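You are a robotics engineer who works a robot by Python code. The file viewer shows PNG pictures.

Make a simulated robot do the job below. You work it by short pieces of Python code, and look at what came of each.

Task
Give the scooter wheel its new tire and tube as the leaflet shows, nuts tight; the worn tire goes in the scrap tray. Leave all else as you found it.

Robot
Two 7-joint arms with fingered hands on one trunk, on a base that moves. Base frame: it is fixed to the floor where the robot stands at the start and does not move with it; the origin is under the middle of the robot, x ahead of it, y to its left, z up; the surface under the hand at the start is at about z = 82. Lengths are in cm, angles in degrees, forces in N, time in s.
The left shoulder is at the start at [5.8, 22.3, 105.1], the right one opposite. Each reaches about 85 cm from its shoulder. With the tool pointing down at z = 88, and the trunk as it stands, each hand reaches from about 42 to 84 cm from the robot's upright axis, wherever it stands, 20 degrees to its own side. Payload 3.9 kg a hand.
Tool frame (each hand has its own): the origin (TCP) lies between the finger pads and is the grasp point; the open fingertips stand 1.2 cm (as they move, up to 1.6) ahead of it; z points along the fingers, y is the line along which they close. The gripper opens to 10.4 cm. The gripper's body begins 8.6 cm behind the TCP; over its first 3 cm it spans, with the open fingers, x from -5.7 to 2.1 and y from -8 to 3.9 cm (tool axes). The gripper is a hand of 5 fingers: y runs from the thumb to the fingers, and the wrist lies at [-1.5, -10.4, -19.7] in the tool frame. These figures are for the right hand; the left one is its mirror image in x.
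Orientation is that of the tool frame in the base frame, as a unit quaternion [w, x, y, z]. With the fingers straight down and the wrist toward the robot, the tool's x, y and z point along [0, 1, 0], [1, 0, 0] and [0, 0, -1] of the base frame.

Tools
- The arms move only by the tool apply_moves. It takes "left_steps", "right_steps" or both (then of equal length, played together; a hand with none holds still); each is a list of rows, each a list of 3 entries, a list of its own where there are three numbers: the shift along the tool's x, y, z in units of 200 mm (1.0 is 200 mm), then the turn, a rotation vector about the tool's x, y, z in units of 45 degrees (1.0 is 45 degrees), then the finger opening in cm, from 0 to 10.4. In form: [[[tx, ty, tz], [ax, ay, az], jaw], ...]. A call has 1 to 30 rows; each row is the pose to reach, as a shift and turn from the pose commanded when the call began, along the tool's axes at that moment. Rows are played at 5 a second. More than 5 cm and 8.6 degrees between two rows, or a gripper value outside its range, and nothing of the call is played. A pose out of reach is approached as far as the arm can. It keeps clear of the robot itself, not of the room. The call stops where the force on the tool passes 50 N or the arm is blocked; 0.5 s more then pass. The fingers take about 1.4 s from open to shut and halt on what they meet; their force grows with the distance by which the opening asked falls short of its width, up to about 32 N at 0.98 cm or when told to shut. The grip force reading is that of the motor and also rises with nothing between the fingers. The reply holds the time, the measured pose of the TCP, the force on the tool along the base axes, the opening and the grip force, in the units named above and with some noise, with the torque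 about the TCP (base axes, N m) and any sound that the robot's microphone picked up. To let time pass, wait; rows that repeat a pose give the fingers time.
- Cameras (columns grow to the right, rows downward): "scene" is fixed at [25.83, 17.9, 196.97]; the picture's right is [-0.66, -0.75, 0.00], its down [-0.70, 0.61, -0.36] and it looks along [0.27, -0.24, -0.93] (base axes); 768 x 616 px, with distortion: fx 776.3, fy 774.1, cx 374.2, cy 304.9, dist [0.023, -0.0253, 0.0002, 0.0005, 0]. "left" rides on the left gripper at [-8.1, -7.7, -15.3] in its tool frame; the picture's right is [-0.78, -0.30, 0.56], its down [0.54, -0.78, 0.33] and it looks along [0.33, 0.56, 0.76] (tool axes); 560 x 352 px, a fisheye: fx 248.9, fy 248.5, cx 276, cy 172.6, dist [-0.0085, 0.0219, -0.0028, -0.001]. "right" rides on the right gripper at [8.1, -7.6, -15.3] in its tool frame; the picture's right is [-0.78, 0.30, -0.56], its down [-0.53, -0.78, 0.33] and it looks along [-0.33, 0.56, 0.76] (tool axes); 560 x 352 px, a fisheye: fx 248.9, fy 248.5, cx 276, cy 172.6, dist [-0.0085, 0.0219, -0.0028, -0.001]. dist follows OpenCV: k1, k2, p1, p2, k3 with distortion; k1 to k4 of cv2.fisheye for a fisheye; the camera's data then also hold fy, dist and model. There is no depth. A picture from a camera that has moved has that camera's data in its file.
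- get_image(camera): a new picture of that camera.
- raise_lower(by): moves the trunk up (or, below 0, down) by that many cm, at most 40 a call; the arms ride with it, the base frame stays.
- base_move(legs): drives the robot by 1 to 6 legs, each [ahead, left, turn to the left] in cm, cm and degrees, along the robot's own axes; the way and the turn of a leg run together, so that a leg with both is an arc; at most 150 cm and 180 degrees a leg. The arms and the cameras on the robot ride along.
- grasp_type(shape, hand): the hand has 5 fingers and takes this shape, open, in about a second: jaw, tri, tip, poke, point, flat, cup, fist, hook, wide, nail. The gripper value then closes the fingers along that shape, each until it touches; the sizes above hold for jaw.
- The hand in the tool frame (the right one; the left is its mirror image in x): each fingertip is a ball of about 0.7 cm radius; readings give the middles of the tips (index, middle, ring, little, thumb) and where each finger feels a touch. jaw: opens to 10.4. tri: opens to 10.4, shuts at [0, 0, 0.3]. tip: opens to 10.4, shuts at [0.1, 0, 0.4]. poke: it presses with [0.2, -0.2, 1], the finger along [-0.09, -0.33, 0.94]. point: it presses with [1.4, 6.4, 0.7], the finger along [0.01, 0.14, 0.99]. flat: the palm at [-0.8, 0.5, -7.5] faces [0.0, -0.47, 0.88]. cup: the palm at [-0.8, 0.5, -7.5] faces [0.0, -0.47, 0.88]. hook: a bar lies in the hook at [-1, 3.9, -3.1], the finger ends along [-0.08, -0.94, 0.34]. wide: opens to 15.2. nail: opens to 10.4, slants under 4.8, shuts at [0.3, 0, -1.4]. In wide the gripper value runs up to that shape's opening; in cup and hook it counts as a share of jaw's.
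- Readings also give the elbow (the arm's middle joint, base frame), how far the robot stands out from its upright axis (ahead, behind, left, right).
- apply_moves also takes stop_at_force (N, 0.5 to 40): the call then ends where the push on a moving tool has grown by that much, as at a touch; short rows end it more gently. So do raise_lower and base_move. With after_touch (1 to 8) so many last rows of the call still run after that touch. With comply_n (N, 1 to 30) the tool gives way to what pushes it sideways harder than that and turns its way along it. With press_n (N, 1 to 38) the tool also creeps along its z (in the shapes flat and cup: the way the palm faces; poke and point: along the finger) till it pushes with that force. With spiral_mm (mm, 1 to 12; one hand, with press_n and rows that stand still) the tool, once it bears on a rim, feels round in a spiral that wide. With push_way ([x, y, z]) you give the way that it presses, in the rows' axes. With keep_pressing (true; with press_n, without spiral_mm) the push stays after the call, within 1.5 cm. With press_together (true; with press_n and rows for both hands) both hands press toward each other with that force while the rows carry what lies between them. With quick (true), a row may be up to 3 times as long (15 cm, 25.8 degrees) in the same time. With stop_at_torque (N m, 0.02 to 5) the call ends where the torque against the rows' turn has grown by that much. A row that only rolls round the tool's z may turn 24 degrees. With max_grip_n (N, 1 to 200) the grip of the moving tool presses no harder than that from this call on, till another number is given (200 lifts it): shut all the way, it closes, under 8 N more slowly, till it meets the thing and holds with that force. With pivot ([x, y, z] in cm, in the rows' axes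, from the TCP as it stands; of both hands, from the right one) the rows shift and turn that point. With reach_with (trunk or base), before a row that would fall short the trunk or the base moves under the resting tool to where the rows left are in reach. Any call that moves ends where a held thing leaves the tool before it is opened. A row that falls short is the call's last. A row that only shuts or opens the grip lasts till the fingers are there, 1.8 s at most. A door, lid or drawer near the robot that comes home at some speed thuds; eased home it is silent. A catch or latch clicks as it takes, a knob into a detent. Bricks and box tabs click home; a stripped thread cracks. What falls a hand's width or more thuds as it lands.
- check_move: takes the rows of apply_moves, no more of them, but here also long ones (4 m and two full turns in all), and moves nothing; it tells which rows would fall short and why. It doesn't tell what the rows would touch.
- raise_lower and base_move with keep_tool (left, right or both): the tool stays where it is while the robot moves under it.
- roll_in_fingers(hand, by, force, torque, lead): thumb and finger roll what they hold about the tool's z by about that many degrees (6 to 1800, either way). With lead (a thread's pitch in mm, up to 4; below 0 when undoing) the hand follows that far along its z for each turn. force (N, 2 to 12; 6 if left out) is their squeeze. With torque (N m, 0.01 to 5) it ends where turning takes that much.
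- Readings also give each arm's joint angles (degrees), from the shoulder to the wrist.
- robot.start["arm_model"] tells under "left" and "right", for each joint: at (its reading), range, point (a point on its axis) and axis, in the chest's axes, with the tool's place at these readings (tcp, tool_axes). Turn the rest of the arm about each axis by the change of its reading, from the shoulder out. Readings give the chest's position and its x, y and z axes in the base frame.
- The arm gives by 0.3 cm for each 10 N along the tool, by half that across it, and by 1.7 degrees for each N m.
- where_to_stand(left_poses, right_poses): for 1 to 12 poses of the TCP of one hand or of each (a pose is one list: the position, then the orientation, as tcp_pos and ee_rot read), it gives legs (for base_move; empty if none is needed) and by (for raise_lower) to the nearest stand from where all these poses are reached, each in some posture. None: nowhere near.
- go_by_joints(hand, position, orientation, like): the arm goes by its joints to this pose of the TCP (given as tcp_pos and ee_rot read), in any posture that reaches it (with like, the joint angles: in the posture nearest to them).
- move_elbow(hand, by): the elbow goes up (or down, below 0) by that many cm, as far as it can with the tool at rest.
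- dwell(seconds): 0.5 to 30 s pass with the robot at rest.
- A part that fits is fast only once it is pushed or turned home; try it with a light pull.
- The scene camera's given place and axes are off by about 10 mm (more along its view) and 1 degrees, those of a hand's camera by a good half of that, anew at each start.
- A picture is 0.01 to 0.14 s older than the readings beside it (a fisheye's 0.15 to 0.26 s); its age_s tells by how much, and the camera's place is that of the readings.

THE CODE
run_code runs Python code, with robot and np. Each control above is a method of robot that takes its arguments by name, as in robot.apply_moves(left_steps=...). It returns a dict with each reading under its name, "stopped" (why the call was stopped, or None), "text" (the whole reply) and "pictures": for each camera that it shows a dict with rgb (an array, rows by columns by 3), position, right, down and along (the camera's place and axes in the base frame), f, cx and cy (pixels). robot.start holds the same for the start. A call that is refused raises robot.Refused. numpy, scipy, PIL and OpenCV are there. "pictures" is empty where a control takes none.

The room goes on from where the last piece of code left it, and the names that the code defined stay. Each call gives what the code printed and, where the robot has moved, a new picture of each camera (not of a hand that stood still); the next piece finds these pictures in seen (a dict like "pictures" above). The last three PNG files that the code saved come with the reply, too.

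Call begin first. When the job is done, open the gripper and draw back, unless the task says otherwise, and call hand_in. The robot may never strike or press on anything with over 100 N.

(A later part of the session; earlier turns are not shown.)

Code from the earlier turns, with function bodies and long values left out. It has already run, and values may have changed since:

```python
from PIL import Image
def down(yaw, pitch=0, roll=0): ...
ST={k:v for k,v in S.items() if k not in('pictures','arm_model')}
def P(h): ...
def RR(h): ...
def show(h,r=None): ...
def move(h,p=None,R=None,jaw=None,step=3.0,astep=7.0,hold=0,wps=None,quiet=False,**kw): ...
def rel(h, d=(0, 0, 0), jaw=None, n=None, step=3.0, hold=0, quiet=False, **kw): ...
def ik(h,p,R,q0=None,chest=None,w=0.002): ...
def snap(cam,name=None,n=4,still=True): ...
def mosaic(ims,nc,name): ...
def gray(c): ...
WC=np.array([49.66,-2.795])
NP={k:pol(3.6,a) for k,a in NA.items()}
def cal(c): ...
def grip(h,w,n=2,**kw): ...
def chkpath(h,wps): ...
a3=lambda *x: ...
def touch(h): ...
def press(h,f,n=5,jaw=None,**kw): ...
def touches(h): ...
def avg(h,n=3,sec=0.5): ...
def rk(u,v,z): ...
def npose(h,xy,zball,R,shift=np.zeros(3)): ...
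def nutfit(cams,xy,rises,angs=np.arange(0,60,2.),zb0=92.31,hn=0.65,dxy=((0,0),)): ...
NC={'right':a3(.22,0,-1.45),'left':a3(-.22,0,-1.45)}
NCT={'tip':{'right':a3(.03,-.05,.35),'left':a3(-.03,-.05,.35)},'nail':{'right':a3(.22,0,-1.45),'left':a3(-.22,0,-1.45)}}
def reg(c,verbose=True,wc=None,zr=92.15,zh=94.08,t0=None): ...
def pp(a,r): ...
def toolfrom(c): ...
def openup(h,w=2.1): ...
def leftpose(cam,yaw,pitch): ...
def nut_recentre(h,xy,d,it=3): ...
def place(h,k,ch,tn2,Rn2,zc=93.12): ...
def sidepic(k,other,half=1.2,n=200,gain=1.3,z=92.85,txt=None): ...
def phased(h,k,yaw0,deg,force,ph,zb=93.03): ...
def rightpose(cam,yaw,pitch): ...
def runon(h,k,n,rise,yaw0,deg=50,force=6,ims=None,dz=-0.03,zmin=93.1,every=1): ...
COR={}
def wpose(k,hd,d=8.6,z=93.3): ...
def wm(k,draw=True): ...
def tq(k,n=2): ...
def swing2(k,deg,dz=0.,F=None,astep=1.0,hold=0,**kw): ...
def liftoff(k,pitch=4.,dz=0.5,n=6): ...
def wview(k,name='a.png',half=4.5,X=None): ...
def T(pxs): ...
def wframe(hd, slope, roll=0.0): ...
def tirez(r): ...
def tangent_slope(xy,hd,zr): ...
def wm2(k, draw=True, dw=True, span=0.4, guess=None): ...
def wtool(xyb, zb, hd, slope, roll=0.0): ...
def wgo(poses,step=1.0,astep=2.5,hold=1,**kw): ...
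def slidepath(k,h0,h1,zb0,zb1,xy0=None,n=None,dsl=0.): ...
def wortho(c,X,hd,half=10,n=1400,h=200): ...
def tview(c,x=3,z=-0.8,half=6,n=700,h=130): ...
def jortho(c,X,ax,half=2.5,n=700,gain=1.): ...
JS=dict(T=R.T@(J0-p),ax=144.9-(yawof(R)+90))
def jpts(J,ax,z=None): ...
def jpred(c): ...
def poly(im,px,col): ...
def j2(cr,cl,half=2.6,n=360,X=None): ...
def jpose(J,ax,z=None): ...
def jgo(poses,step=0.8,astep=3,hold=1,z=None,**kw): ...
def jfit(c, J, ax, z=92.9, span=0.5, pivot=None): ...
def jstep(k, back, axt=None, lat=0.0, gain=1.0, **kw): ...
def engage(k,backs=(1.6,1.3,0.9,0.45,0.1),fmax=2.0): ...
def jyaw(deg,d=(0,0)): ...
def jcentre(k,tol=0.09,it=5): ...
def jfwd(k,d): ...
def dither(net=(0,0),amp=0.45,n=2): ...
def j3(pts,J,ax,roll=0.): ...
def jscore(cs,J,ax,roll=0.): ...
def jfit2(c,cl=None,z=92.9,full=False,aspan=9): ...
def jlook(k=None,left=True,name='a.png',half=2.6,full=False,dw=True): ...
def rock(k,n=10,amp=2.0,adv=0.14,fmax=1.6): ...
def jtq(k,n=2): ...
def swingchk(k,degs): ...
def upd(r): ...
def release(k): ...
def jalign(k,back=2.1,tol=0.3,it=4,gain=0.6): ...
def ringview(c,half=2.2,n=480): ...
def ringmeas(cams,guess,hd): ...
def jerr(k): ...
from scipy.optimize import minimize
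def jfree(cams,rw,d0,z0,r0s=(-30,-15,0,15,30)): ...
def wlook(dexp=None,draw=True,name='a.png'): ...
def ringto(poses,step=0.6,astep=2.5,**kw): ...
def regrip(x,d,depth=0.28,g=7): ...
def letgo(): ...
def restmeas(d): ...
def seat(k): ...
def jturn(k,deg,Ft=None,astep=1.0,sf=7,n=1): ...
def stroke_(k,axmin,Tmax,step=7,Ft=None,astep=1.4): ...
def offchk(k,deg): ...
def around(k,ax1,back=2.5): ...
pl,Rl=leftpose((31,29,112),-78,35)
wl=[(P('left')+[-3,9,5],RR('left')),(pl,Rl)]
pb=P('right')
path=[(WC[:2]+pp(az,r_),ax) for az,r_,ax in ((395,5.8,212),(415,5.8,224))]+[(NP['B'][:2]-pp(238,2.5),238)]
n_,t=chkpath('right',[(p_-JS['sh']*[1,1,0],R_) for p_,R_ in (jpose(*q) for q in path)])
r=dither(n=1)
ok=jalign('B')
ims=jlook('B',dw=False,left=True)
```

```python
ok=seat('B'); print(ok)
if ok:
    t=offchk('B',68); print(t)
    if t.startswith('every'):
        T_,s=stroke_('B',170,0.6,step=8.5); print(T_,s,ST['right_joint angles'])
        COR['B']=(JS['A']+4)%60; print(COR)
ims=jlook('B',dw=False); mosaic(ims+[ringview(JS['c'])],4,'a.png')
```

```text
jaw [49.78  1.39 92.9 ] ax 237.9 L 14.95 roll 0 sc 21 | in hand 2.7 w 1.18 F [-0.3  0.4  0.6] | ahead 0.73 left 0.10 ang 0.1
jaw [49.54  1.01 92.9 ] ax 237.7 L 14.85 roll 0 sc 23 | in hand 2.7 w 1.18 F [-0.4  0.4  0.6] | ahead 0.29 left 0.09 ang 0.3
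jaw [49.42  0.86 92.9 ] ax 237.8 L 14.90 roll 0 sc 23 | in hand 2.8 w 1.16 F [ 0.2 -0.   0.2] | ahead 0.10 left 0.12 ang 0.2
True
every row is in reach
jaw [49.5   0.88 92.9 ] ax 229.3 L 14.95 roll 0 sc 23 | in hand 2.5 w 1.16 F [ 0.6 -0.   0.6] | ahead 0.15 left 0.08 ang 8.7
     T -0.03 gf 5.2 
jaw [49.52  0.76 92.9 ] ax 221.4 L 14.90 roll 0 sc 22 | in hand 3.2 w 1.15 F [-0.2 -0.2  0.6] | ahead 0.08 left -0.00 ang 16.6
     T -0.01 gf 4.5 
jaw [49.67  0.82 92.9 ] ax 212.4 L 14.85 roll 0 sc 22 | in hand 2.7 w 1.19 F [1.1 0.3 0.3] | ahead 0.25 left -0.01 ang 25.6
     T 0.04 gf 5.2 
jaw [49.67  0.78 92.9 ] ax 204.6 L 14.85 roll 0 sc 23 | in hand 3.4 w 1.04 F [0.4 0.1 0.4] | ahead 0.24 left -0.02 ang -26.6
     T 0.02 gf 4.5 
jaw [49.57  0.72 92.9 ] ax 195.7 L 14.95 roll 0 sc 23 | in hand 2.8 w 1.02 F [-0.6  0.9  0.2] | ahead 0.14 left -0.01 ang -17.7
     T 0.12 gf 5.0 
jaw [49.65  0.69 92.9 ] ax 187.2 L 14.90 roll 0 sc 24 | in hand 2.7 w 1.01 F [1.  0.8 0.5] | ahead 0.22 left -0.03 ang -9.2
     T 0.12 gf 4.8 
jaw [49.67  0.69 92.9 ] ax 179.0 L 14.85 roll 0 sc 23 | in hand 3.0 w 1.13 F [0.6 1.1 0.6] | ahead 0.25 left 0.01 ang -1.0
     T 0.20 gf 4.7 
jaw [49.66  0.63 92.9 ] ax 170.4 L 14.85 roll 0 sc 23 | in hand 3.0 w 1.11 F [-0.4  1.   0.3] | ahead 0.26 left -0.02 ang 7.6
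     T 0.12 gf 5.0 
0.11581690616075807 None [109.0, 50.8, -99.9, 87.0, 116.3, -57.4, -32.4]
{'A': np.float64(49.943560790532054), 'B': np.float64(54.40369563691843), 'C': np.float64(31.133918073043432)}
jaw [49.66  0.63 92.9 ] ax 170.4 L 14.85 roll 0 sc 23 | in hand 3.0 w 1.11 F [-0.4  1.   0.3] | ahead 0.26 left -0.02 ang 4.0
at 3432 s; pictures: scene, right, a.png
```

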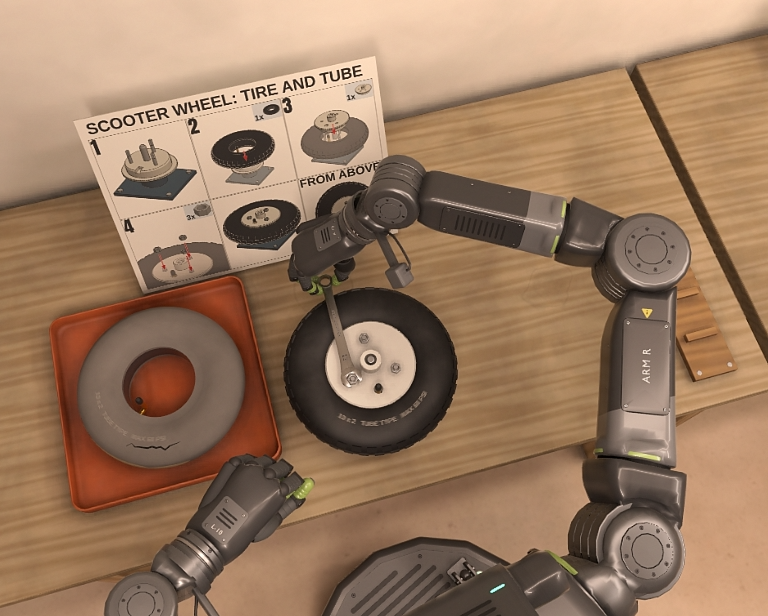

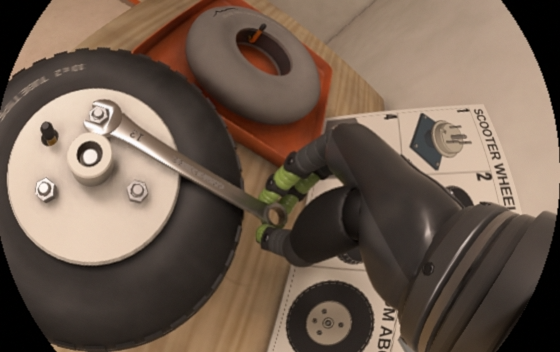

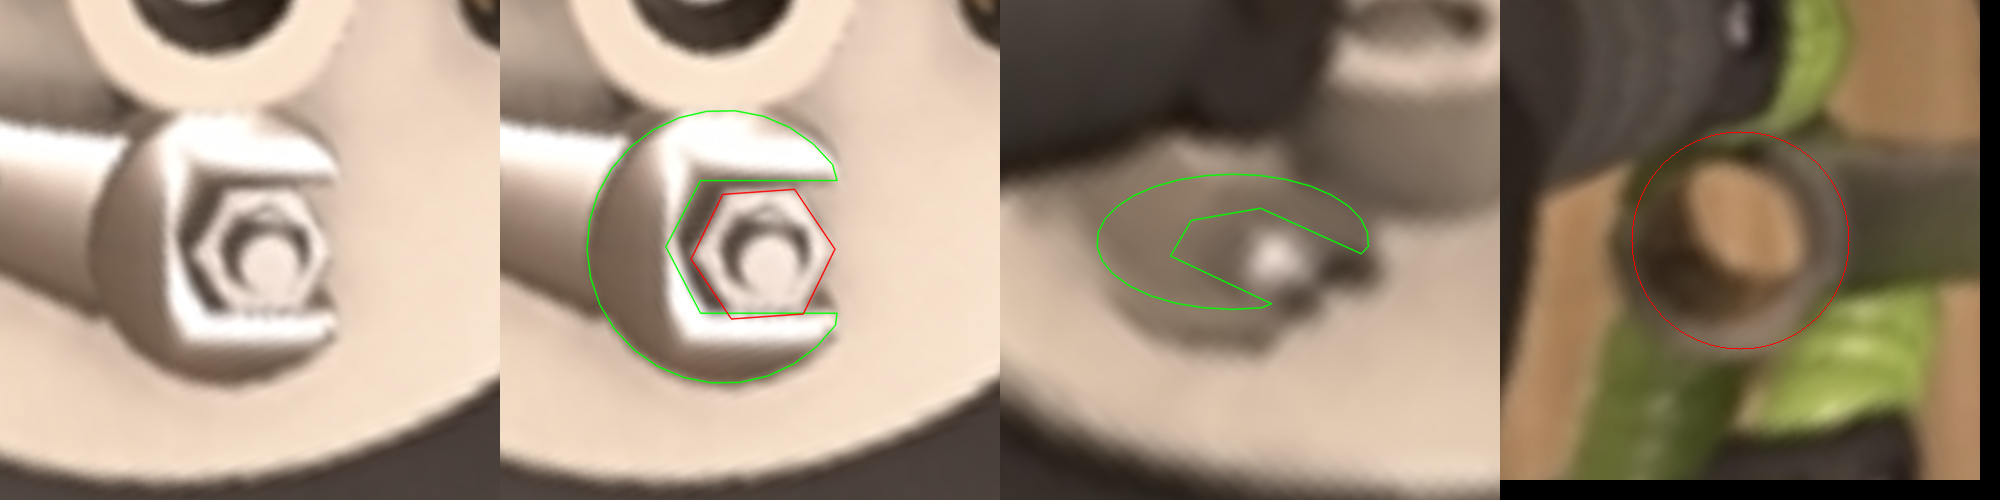

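```python
COR['B']=53
ok=release('B'); JS['T']=a3(14.9,0.0,0.0); JS['ax']=15.1+2
JS['T']=a3(14.9,-0.5,0)
print(nutfit([JS['c']],NP['B'][:2],[0.],angs=np.arange(0,60,1.)))
ok=ok and around('B',233) and jalign('B'); print(ok)
if ok: print(rock('B',8))
ims=jlook('B',dw=False,left=False); mosaic(ims+[ringview(JS['c'])],3,'a.png')
```

```text
jaw [49.65  0.67 92.9 ] ax 175.0 L 14.85 roll 0 sc 23 | in hand 3.3 w 1.12 F [-0.1 -0.2  0.2] | ahead 0.24 left -0.00 ang -2.0
     T 0.02 gf 4.6 
jaw [50.25  0.63 92.9 ] ax 174.9 L 14.85 roll 0 sc 24 | in hand 3.4 w 1.12 F [0.  0.  0.3] | ahead 0.83 left 0.02 ang -1.9
jaw [51.    0.57 92.9 ] ax 175.0 L 14.85 roll 0 sc 24 | in hand 3.4 w 1.12 F [0.  0.1 0.2] | ahead 1.59 left 0.02 ang -2.0
jaw [51.79  0.67 92.9 ] ax 174.1 L 14.85 roll 0 sc 24 | in hand 2.6 w 1.12 F [0.2 0.5 0.2] | ahead 2.37 left 0.22 ang -1.1
(np.float64(13.670615158887829), np.float64(42.0), 0.0, (0, 0))
right p [62.62 11.81 92.71] yaw 125.7 z [-0. -0. -1.] F [-0.4 -0.5 -0.1] T [ 0.01 -0.01  0.04] w 1.11 gf 4.9 stop: None
[102.4, 12.4, -90.7, 49.4, 130.4, -92.1, -86.9]
jaw [50.51  2.79 92.9 ] ax 231.6 L 14.95 roll 0 sc 23 | in hand 0.8 w 1.04 F [0.2 0.  0.2] | ahead 2.28 left 0.47 ang 1.4
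jaw [51.04  2.2  92.9 ] ax 233.5 L 14.90 roll 0 sc 24 | in hand 2.2 w 1.31 F [ 0.4 -0.   0.3] | ahead 2.13 left -0.38 ang -0.5
jaw [50.97  2.13 92.9 ] ax 234.3 L 14.85 roll 0 sc 24 | in hand 3.0 w 1.30 F [ 0.2 -0.   0.2] | ahead 2.03 left -0.39 ang -1.3
jaw [50.69  2.53 92.9 ] ax 233.4 L 14.90 roll 0 sc 24 | in hand 2.1 w 1.09 F [-0.3  0.   0.5] | ahead 2.19 left 0.10 ang -0.4
True
  yaw 0.9 adv 0.30 jaw [50.34  2.3  92.9 ] ax 233.2 L 14.95 roll 0 sc 24 | in hand 1.3 w 1.09 F [ 0.1 -0.4  0. ] | ahead 1.79 left 0.25 ang -0.2
  yaw 1.5 adv 0.14 jaw [50.37  2.15 92.9 ] ax 233.0 L 14.90 roll 0 sc 24 | in hand -0.3 w 1.29 F [-0.3 -0.1  0. ] | ahead 1.69 left 0.14 ang -0.0
  yaw 1.1 adv 0.14 jaw [50.36  1.77 92.9 ] ax 233.9 L 14.95 roll 0 sc 23 | in hand -0.7 w 1.29 F [-0.5  0.8  0.3] | ahead 1.38 left -0.09 ang -0.9
  yaw -0.4 adv 0.14 jaw [50.37  1.81 92.9 ] ax 233.7 L 14.90 roll 0 sc 23 | in hand -0.3 w 1.32 F [-0.3  0.5  0.2] | ahead 1.42 left -0.07 ang -0.7
  yaw -0.3 adv 0.14 jaw [50.31  1.8  92.9 ] ax 233.5 L 14.90 roll 0 sc 23 | in hand -0.6 w 1.32 F [-0.6  0.2  0. ] | ahead 1.37 left -0.03 ang -0.5
  yaw -0.1 adv 0.14 jaw [50.15  1.58 92.9 ] ax 233.8 L 14.90 roll 0 sc 23 | in hand -0.4 w 1.32 F [0.2 0.2 0.3] | ahead 1.10 left -0.04 ang -0.8
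2.6451495144897463
jaw [50.15  1.58 92.9 ] ax 233.8 L 14.90 roll 0 sc 23 | in hand -0.4 w 1.32 F [0.2 0.2 0.3] | ahead 1.10 left -0.04 ang -0.8
at 3465 s; pictures: scene, right, a.png
```

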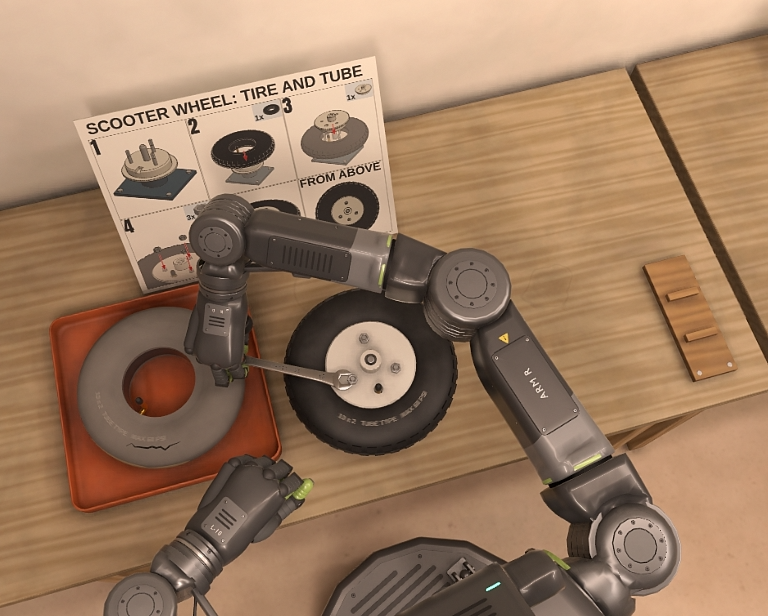

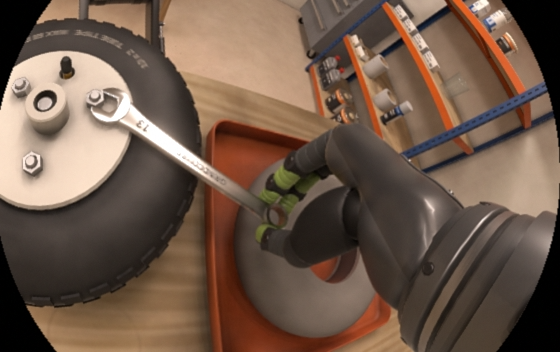

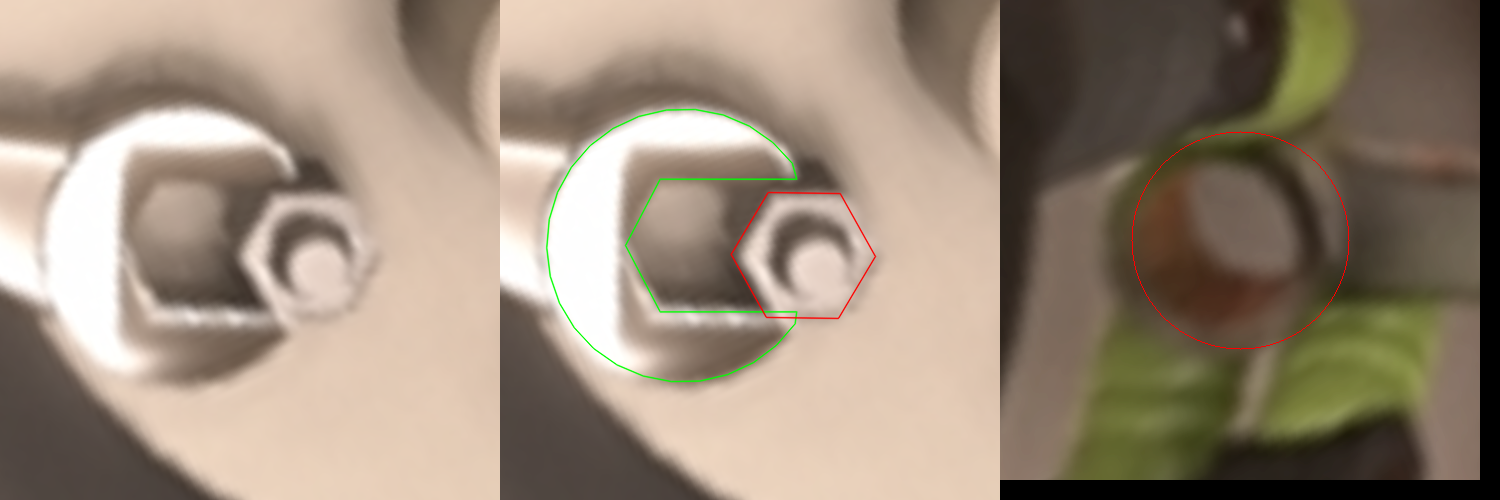

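```python
ok=seat('B'); print(ok)
if ok:
    T_,s=stroke_('B',158,0.64,step=8.5); print(T_,s,ST['right_joint angles']); print(jtq('B',3))
    COR['B']=(JS['A']+3.5)%60; print(COR)
ims=jlook('B',dw=False,left=False,half=4.5); mosaic(ims+[ringview(JS['c'])],3,'a.png')
```

```text
jaw [49.85  1.33 92.9 ] ax 233.2 L 14.85 roll 0 sc 22 | in hand -0.3 w 1.32 F [-0.   0.4  0.6] | ahead 0.73 left 0.06 ang -0.2
jaw [49.61  1.   92.9 ] ax 233.2 L 14.85 roll 0 sc 23 | in hand -0.3 w 1.31 F [-0.1  0.2  0.5] | ahead 0.31 left 0.06 ang -0.2
jaw [49.5   0.88 92.9 ] ax 233.0 L 14.85 roll 0 sc 23 | in hand -0.4 w 1.31 F [ 0.1  0.1 -0.1] | ahead 0.15 left 0.07 ang -0.0
True
jaw [49.47  0.81 92.9 ] ax 225.0 L 14.90 roll 0 sc 23 | in hand -0.2 w 1.15 F [-2.1  1.7  0.3] | ahead 0.08 left 0.06 ang 8.0
     T 0.22 gf 7.0 
jaw [49.56  0.73 92.9 ] ax 217.1 L 14.90 roll 0 sc 23 | in hand 0.2 w 1.24 F [0.6 1.8 0.8] | ahead 0.10 left -0.04 ang 15.9
     T 0.25 gf 5.0 
jaw [49.63  0.7  92.9 ] ax 208.7 L 14.80 roll 0 sc 23 | in hand 0.4 w 1.22 F [-0.5  2.3  0.5] | ahead 0.17 left -0.08 ang 24.3
     T 0.34 gf 7.0 
jaw [49.56  0.69 92.9 ] ax 200.4 L 14.90 roll 0 sc 23 | in hand 0.4 w 1.13 F [ 1.3  2.5 -0.1] | ahead 0.11 left -0.05 ang -27.4
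     T 0.36 gf 7.1 
jaw [49.58  0.68 92.9 ] ax 191.9 L 14.90 roll 0 sc 23 | in hand 0.5 w 1.11 F [2.1 2.6 0.5] | ahead 0.14 left -0.04 ang -18.9
     T 0.37 gf 7.8 
jaw [49.62  0.61 92.9 ] ax 183.2 L 14.85 roll 0 sc 23 | in hand 0.4 w 1.13 F [ 0.6  3.  -0.1] | ahead 0.19 left -0.09 ang -10.2
     T 0.45 gf 7.4 
jaw [49.62  0.7  92.9 ] ax 174.4 L 14.80 roll 0 sc 23 | in hand 0.1 w 1.33 F [-1.   4.   0.7] | ahead 0.21 left 0.03 ang -1.4
     T 0.57 gf 7.0 
jaw [49.6   0.67 92.9 ] ax 166.5 L 14.85 roll 0 sc 22 | in hand 0.8 w 1.12 F [-0.5  4.2  0.9] | ahead 0.20 left 0.02 ang 6.5
     T 0.62 gf 7.0 
jaw [49.59  0.63 92.9 ] ax 158.0 L 14.90 roll 0 sc 22 | in hand 0.6 w 1.11 F [1.9 4.3 0.7] | ahead 0.20 left 0.01 ang 15.0
     T 0.67 gf 6.6 
halt
0.669747120638105 None [115.5, 57.8, -105.4, 95.8, 110.8, -53.2, -19.9]
(np.float64(0.5857733581938912), array([1.98, 3.95, 0.56]))
{'A': np.float64(49.943560790532054), 'B': np.float64(41.47282080299817), 'C': np.float64(31.133918073043432)}
jaw [49.59  0.64 92.9 ] ax 158.0 L 14.90 roll 0 sc 22 | in hand 0.6 w 1.11 F [1.7 3.9 0.5] | ahead 0.20 left 0.02 ang 3.5
at 3493 s; pictures: scene, right, a.png
```

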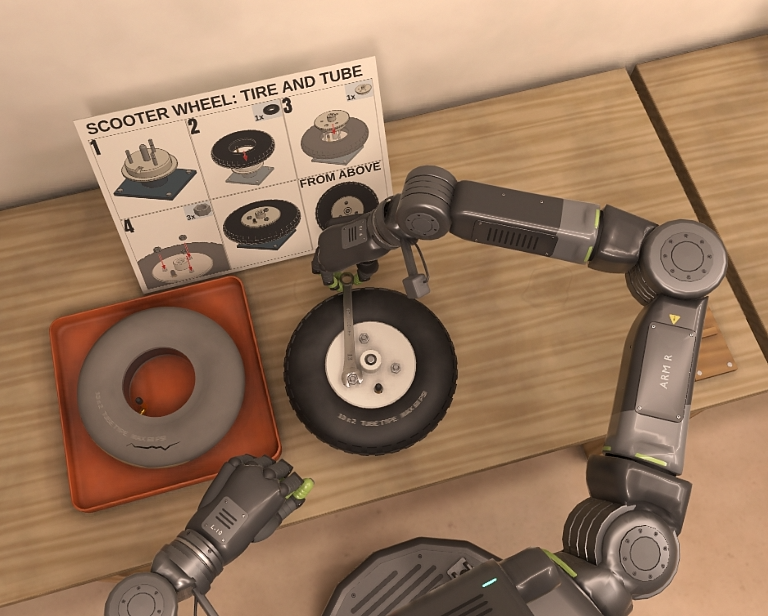

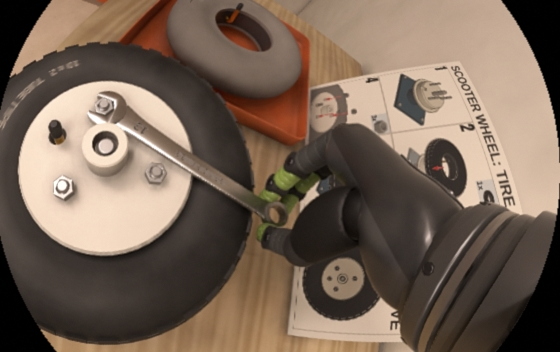

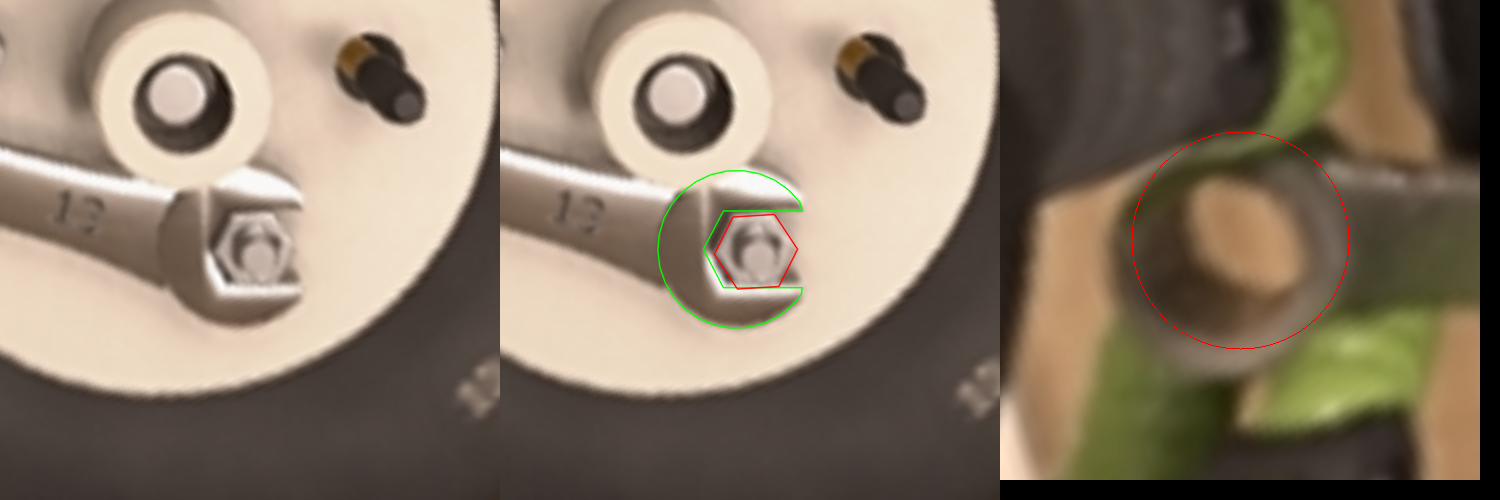

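```python
ok=release('B'); print(ok); assert ok
JS['T']=a3(14.9,0.0,0.0); JS['ax']=15.1
Jr=WC[:2]+pp(50,5.8)+pp(140,2.0); print(Jr)
r=jgo([(np.array([52.4,1.4]),158),(Jr+pp(50,0.3),155)],step=0.7,astep=3,stop_at_force=4)
r=dither(n=1)
def chord():
    rel_=JS['J'][:2]-WC[:2]; print('chord %.2f past %.2f'%(abs(rel_@pp(JS['A']+74.9,1)),rel_@pp(JS['A']-15.1,1)))
ims=jlook(None,left=False,half=5); chord(); mosaic(ims+[ringview(JS['c'])],3,'a.png'); print(P('right'),JS['sh'])
```

```text
jaw [49.63  0.64 92.9 ] ax 162.0 L 14.85 roll 0 sc 22 | in hand 0.3 w 1.11 F [-0.6 -0.   0.4] | ahead 0.23 left 0.02 ang -0.5
     T -0.06 gf 4.3 
jaw [50.23  0.44 92.9 ] ax 162.2 L 14.90 roll 0 sc 21 | in hand 0.6 w 1.11 F [0.4 0.1 0.4] | ahead 0.87 left 0.01 ang -0.7
jaw [50.77  0.24 92.9 ] ax 162.6 L 14.95 roll 0 sc 21 | in hand 0.9 w 1.11 F [-0.5  0.2  0.2] | ahead 1.44 left -0.02 ang -1.1
jaw [51.33 -0.27 92.9 ] ax 163.8 L 14.85 roll 0 sc 22 | in hand 2.1 w 1.13 F [-0.1  0.3  0.2] | ahead 2.12 left -0.39 ang -2.3
jaw [51.48 -0.39 92.9 ] ax 164.3 L 14.90 roll 0 sc 23 | in hand 2.6 w 1.13 F [ 0.  -0.1  0.5] | ahead 2.29 left -0.48 ang -2.8
True
[51.86  2.93]
right p [63.4  -6.46 92.9 ] yaw 50.1 z [-0.   -0.01 -1.  ] F [0.3 0.1 0. ] T [-0.04 -0.01  0.03] w 1.13 gf 5.0 stop: None
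jaw [51.56  2.5  92.9 ] ax 157.3 L 14.95 roll 0 sc 21 | in hand 2.1 w 1.14 F [ 0.  -0.1  0.6]
chord 5.35 past 1.74
[63.5  -6.57 92.97] [-0.06 -0.02 -0.04]
at 3506 s; pictures: scene, right, a.png
```

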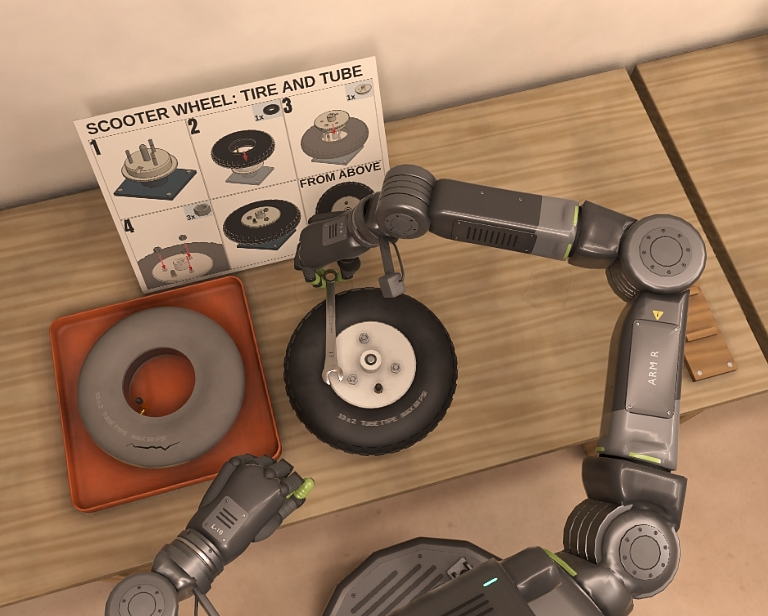

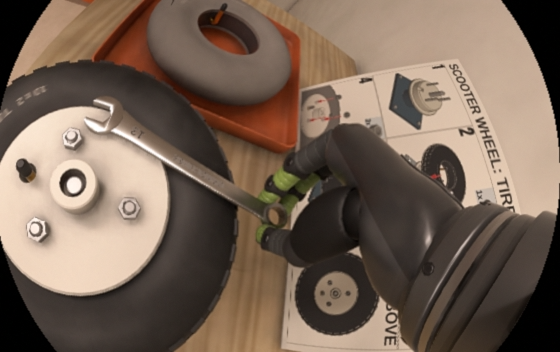

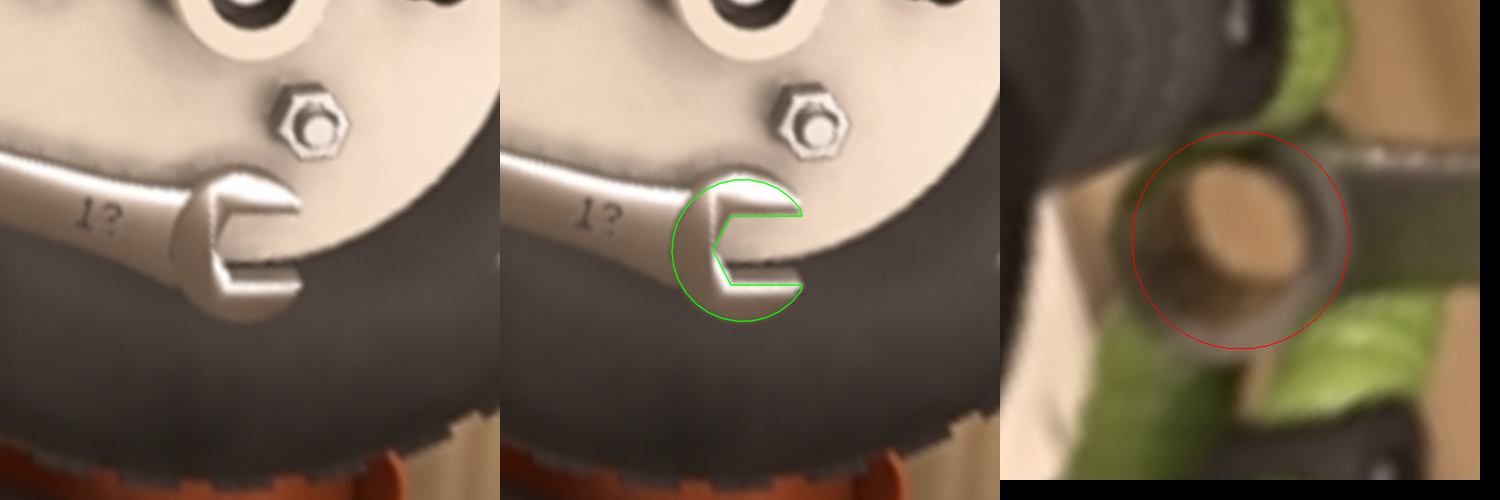

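```python
r=rel('right',np.r_[pp(142,0.45),0],n=2,hold=1,quiet=True,stop_at_force=3.5)
r=rel('right',(0,0,-0.33),n=3,hold=2,quiet=True); letgo()
r=rel('right',(0.5,-0.4,3.5),step=0.7,stop_at_force=3)
upd(robot.grasp_type(shape='nail',hand='right')); grip('right',2.4,3,max_grip_n=200)
NC['right']=NCT['nail']['right'].copy()
R=down(52); g=np.array([56.5,-1.3])
r=move('right',npose('right',g,96.5,R),R,step=1.5,hold=3,stop_at_force=4)
upd(robot.dwell(seconds=0.5)); c1=reg(cal(snap('right'))); 
def jsearch(c,J0,ax0,z,span=1.2,aspan=6):
    cs_=[(c,gray(c))]; best=(-1,)
    for dx in np.arange(-span,span+.01,.12):
        for dy in np.arange(-span,span+.01,.12):
            v=jscore(cs_,np.r_[J0[0]+dx,J0[1]+dy,z],ax0)
            if v>best[0]: best=(v,J0[0]+dx,J0[1]+dy)
    x0=np.array([best[1],best[2],ax0/30]); o=minimize(lambda x:-jscore(cs_,np.r_[x[:2],z],x[2]*30),x0,method='Nelder-Mead',options=dict(initial_simplex=x0+np.vstack([np.zeros(3),np.eye(3)*.08]),xatol=.005,fatol=.01))
    return np.r_[o.x[:2],z],o.x[2]*30,-o.fun
J,ax,s=jsearch(c1,np.array([51.2,2.8]),157,92.83); print(J,ax,s)
COMw=J[:2]-pp(ax-15.1,6.7); print(COMw,np.linalg.norm(COMw-WC[:2]))
Image.fromarray(wortho(c1,np.r_[COMw,92.72],ax-15.1)).save('a.png')
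```

```text
no touch None
right p [63.53 -6.72 96.04] yaw 50.1 z [ 0.   -0.01 -1.  ] F [ 0.1  0.  -0.2] T [-0.01 -0.02  0.01] w 2.67 gf 0.0 stop: None
right p [56.58 -1.25 95.15] yaw 51.9 z [-0.    0.01 -1.  ] F [-0.3 -1.2  0.3] T [-0.01 -0.02  0.01] w 2.42 gf 0.2 stop: None
reg right [ 0.09 -0.01 -0.01] 36 83
[51.25  2.8  92.83] 156.22517745767877 19.248104095458984
[56.46 -1.41] 6.941897445872338
at 3521 s; pictures: scene, right, a.png
```

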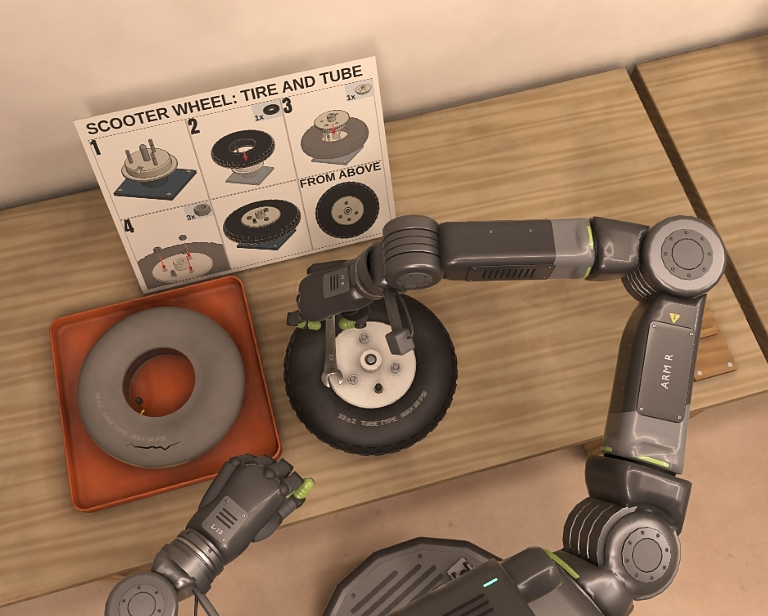

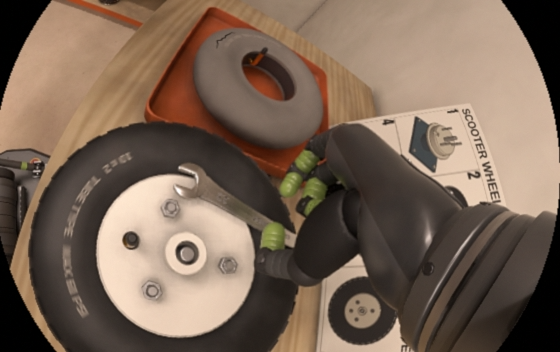

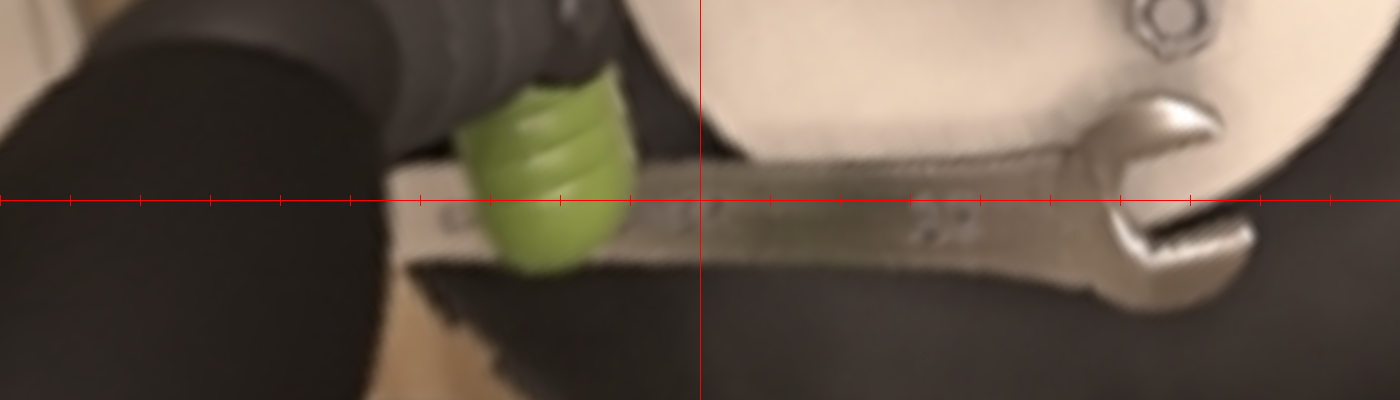

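```python
COMw=COMw+pp(51,0.22)+pp(141,0.05)
p,Rr=toolfrom(c1); pc=p+Rr@NC['right']; d=np.r_[COMw,94.2]-pc; print(d)
r=rel('right',d,step=.5,hold=2,stop_at_force=3)
upd(robot.dwell(seconds=0.5)); c=reg(cal(snap('right',n=2))); p,Rr=toolfrom(c); pc=p+Rr@NC['right']; d=np.r_[COMw,93.4]-pc; print(d)
r=rel('right',d,step=.25,hold=1,stop_at_force=3)
press('right',2.5,6)
ca=reg(cal(snap('right',n=2))); p,Rr=toolfrom(ca); print(p+Rr@NC['right'],COMw)
mosaic([tview(c,z=0.2,h=170),tview(ca,z=-0.95,h=170)],2,'a.png')
```

```text
[-0.03  0.04 -2.51]
right p [56.68 -1.32 92.68] yaw 51.9 z [-0.    0.01 -1.  ] F [ 0.4  0.1 -0.3] T [-0.01  0.02  0.01] w 2.42 gf 0.0 stop: None
reg right [-0.01  0.04 -0.06] 36 74
[-0.06 -0.01 -0.77]
right p [56.83 -1.24 91.97] yaw 51.9 z [-0.    0.01 -1.  ] F [ 0.8 -0.1 -0.1] T [0.01 0.01 0.  ] w 2.42 gf 0.0 stop: None
right p [56.65 -1.34 91.62] yaw 52.1 z [-0.    0.01 -1.  ] F [1.3 0.9 2.5] T [-0.1   0.06  0.03] w 2.43 gf 0.1 stop: None
right_touch: [[0.53, 1.47, -0.7], -, -, -, [0.4, -4.38, -1.32]]
reg right [-0.04 -0.02 -0.01] 36 66
[56.64 -1.13 93.13] [56.56 -1.2 ]
at 3526 s; pictures: scene, right, a.png
```

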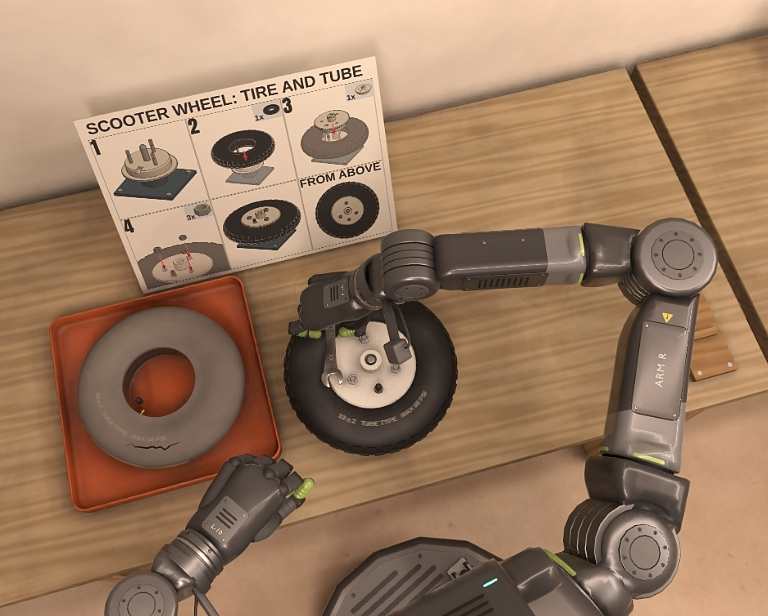

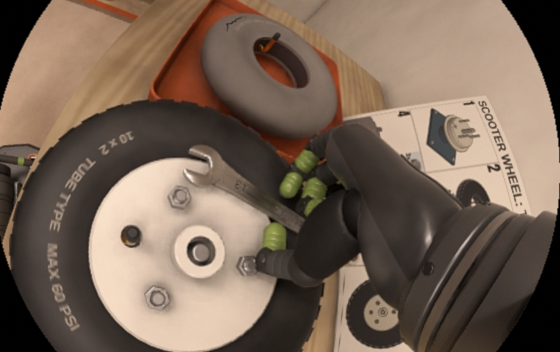

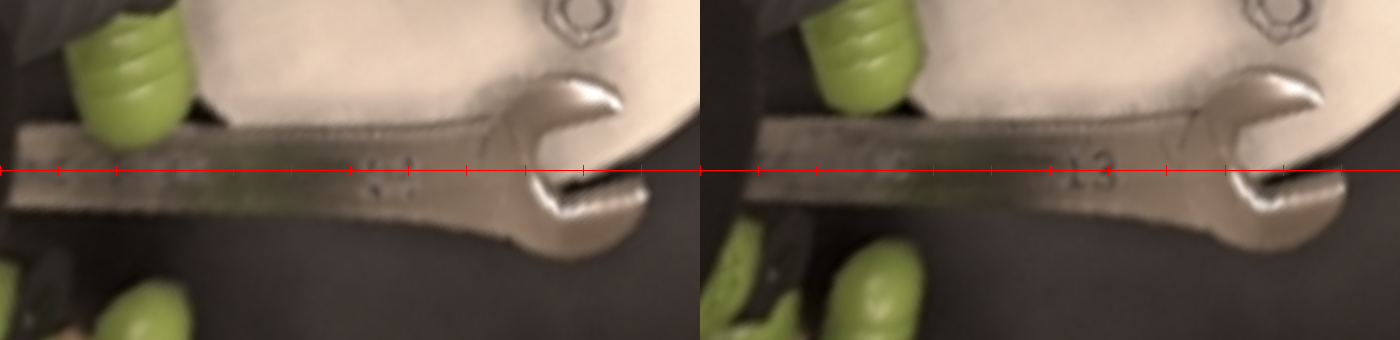

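```python
press('right',2.5,4,jaw=1.8); press('right',3,6); print(P('right')+RR('right')@NC['right'])
cb=reg(cal(snap('right',n=2)),False)
press('right',3,7,jaw=0,max_grip_n=5); print(ST['right_fingertips'])
cc=reg(cal(snap('right',n=2)),False); ims=[tview(cb,z=-0.9,h=170),tview(cc,z=-0.9,h=170)]
if ST['right_gripper_width']>0.6:
    r=rel('right',(0,0,0.9),step=.3,hold=2); print(touch('right'))
    cd=cal(snap('right',n=2)); a=avg('right',6); print(a,ST['right_gripper_width']); ce=cal(snap('right',n=2)); ims+=[tview(cd,h=170),tview(ce,h=170)]
mosaic(ims,2,'a.png')
```

```text
right p [56.66 -1.39 91.61] yaw 51.8 z [-0.    0.01 -1.  ] F [ 2.8 -1.2  4. ] T [ 0.06  0.   -0.07] w 1.88 gf 0.1 stop: None
no touch
right p [56.75 -1.29 91.59] yaw 51.9 z [-0.    0.01 -1.  ] F [ 1.6 -1.3  2.9] T [0.05 0.05 0.  ] w 1.8 gf 0.0 stop: None
right_touch: [[0.38, 1.33, -0.7], -, -, -, -]
[56.58 -1.17 93.04]
right p [56.6  -1.19 91.78] yaw 52.2 z [-0.    0.01 -1.  ] F [-1.6  0.7  2.8] T [0.01 0.03 0.  ] w 0.48 gf 4.9 stop: None
right_touch: [[0.14, 0.5, -0.94], -, -, -, [0.27, -0.92, -1.04]]
[[0.38, 0.82, -1.42], [-0.78, -0.26, -5.72], [-2.47, -0.62, -6.36], [-3.61, -0.55, -6.93], [0.28, -1.22, -1.53]]
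at 3532 s; pictures: scene, right, a.png
```

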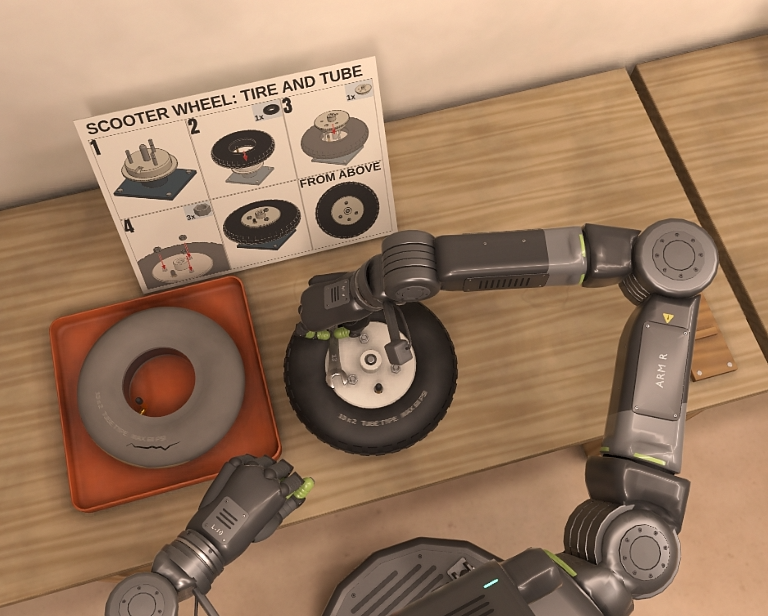

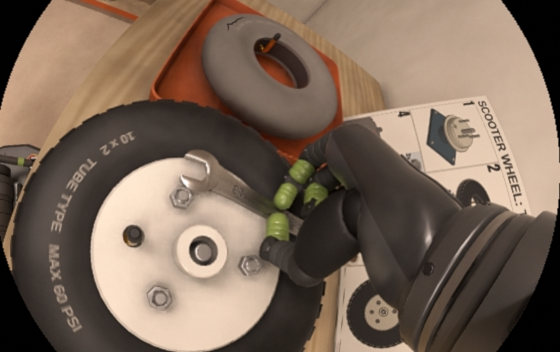

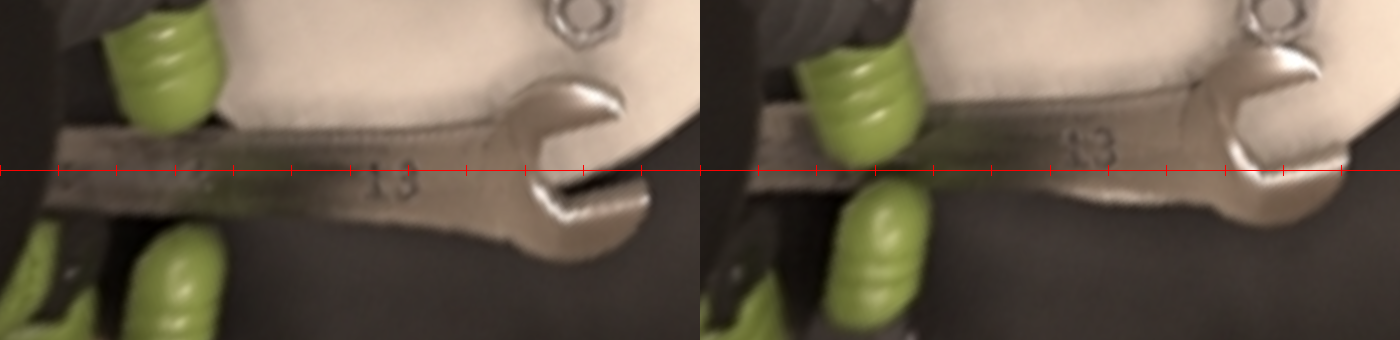

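```python
r=rel('right',(0,0,0.9),step=.2,hold=2); print(touch('right'))
cd=cal(snap('right',n=2)); ims=[tview(cc,z=-0.8,h=170),tview(cd,h=170)]
for i in range(2):
    a=avg('right',5); print(a,ST['right_gripper_width']); ims.append(tview(cal(snap('right',n=2)),h=170))
mosaic(ims,2,'a.png')
```

```text
right p [56.75 -1.26 92.52] yaw 52.0 z [-0.    0.01 -1.  ] F [ 0.2 -0.1 -0.6] T [-0.01  0.03 -0.02] w 0.42 gf 4.7 stop: None
right_touch: [[0.16, 0.32, -0.94], -, -, -, [0.27, -0.95, -0.95]]
{'F': array([ 0.28, -0.08, -0.84]), 'T': array([ 0.  , -0.01, -0.02]), 'touch': [array([ 0.1 ,  0.32, -0.91]), None, None, None, array([ 0.31, -0.9 , -0.85])], 'tips': array([[ 0.43,  0.74, -1.22],
       [-0.78, -0.26, -5.72],
       [-2.52, -0.53, -6.42],
       [-3.61, -0.55, -6.93],
       [ 0.28, -1.22, -1.53]])} 0.42
{'F': array([-0.08,  0.06, -0.66]), 'T': array([-0.01, -0.01, -0.01]), 'touch': [array([ 0.08,  0.28, -0.92]), None, None, None, array([ 0.33, -0.88, -0.91])], 'tips': array([[ 0.43,  0.74, -1.22],
       [-0.78, -0.26, -5.72],
       [-2.52, -0.53, -6.42],
       [-3.61, -0.55, -6.93],
       [ 0.28, -1.22, -1.53]])} 0.42
at 3538 s; pictures: scene, right, a.png
```

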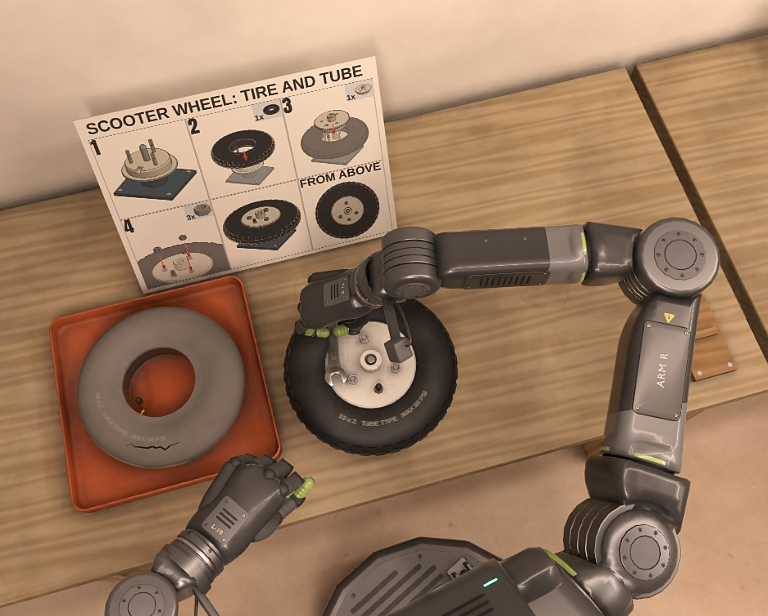

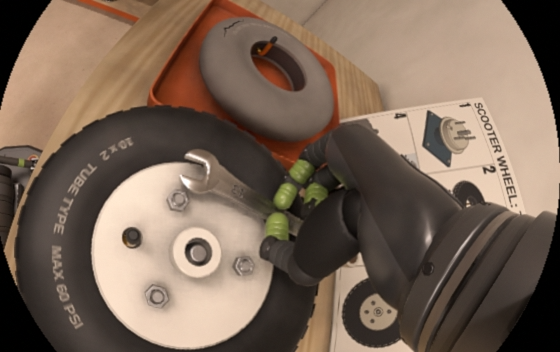

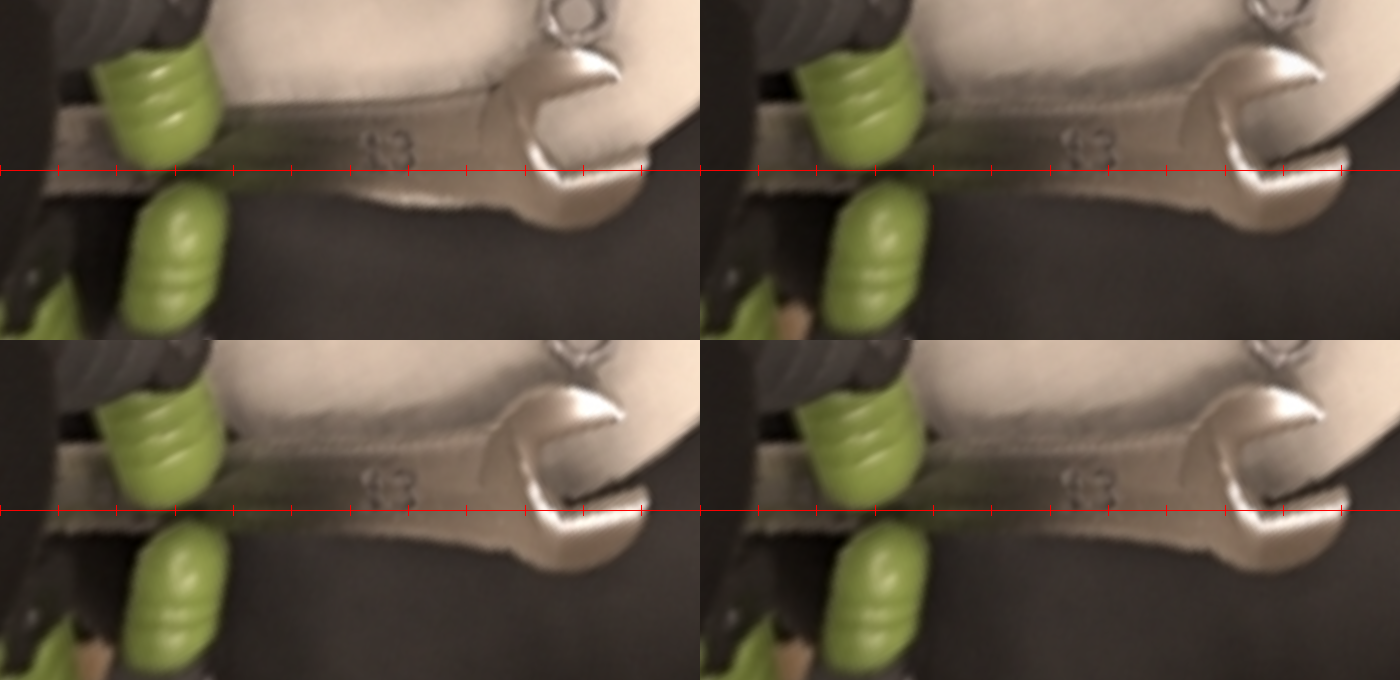

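```python
def W(xy,zb,psi): R=down(psi); return (npose('right',np.array(xy,float),zb,R),R)
rc_=rk(8.3,0,0)[:2]; print(rc_)
w1=[W((56.8,-1.3),96.5,52),W((54,-14),96.5,45),W((50,-26),95,30),W((47,-32),86.5,10)]
w2=w1+[W((43,-36),86,-30),W((38,-41),86.5,-70),W((32,-45),87,-100),W(rc_,87,-117),W(rc_,84.8,-117)]
for w in (w1,w2,w1+[W((48,-32),85,-30),W((48,-32),83,-60)]):
    n_,t=chkpath('right',w); print(n_,t[:t.find('\nright fingertips')][:700]); print()
q=np.array([88,54,-64,89,89,-71,-8.])
for xy,psi in (((48,-32),120),((52,-28),120),((48,-32),135),(rc_,64.5),(rc_,-117)):
    p_,R_=W(xy,83,psi); print(xy,psi,[(e_.round().astype(int).tolist(),round(r_,1)) for e_,r_ in (ik('right',p_,R_,q),ik('right',p_,R_,np.array([120,100,-110,110,100,-60,-60.])),ik('right',p_,R_,np.array([100,60,-80,110,70,-100,140.])))])
```

```text
[ 26.16 -48.27]
7 every row is in reach

18 every row is in reach

12 every row is in reach

(48, -32) 120 [([70, 69, -62, 69, 113, -108, -118], 0.0), ([101, 70, -108, 69, 128, -97, -124], 0.0), ([94, 49, -146, 21, 163, -114, 171], 13.6)]
(52, -28) 120 [([73, 61, -61, 65, 110, -108, -113], 0.0), ([99, 62, -105, 65, 129, -96, -120], 0.0), ([94, 42, -146, 18, 163, -114, 171], 14.8)]
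(48, -32) 135 [([74, 66, -66, 68, 108, -114, -129], 0.0), ([101, 66, -108, 68, 123, -103, -135], 0.0), ([98, 46, -146, 25, 154, -114, 171], 10.5)]
[ 26.16 -48.27] 64.5 [([105, 113, -105, 73, 125, -91, -106], 0.0), ([121, 115, -110, 73, 117, -97, -102], 0.0), ([139, 118, -114, 73, 105, -106, -99], 0.0)]
[ 26.16 -48.27] -117 [([84, 115, -94, 118, 56, -93, 124], 0.0), ([137, 124, -122, 118, 36, -113, 103], 0.0), ([84, 115, -94, 118, 56, -93, 124], 0.0)]
at 3538 s; pictures: scene
```

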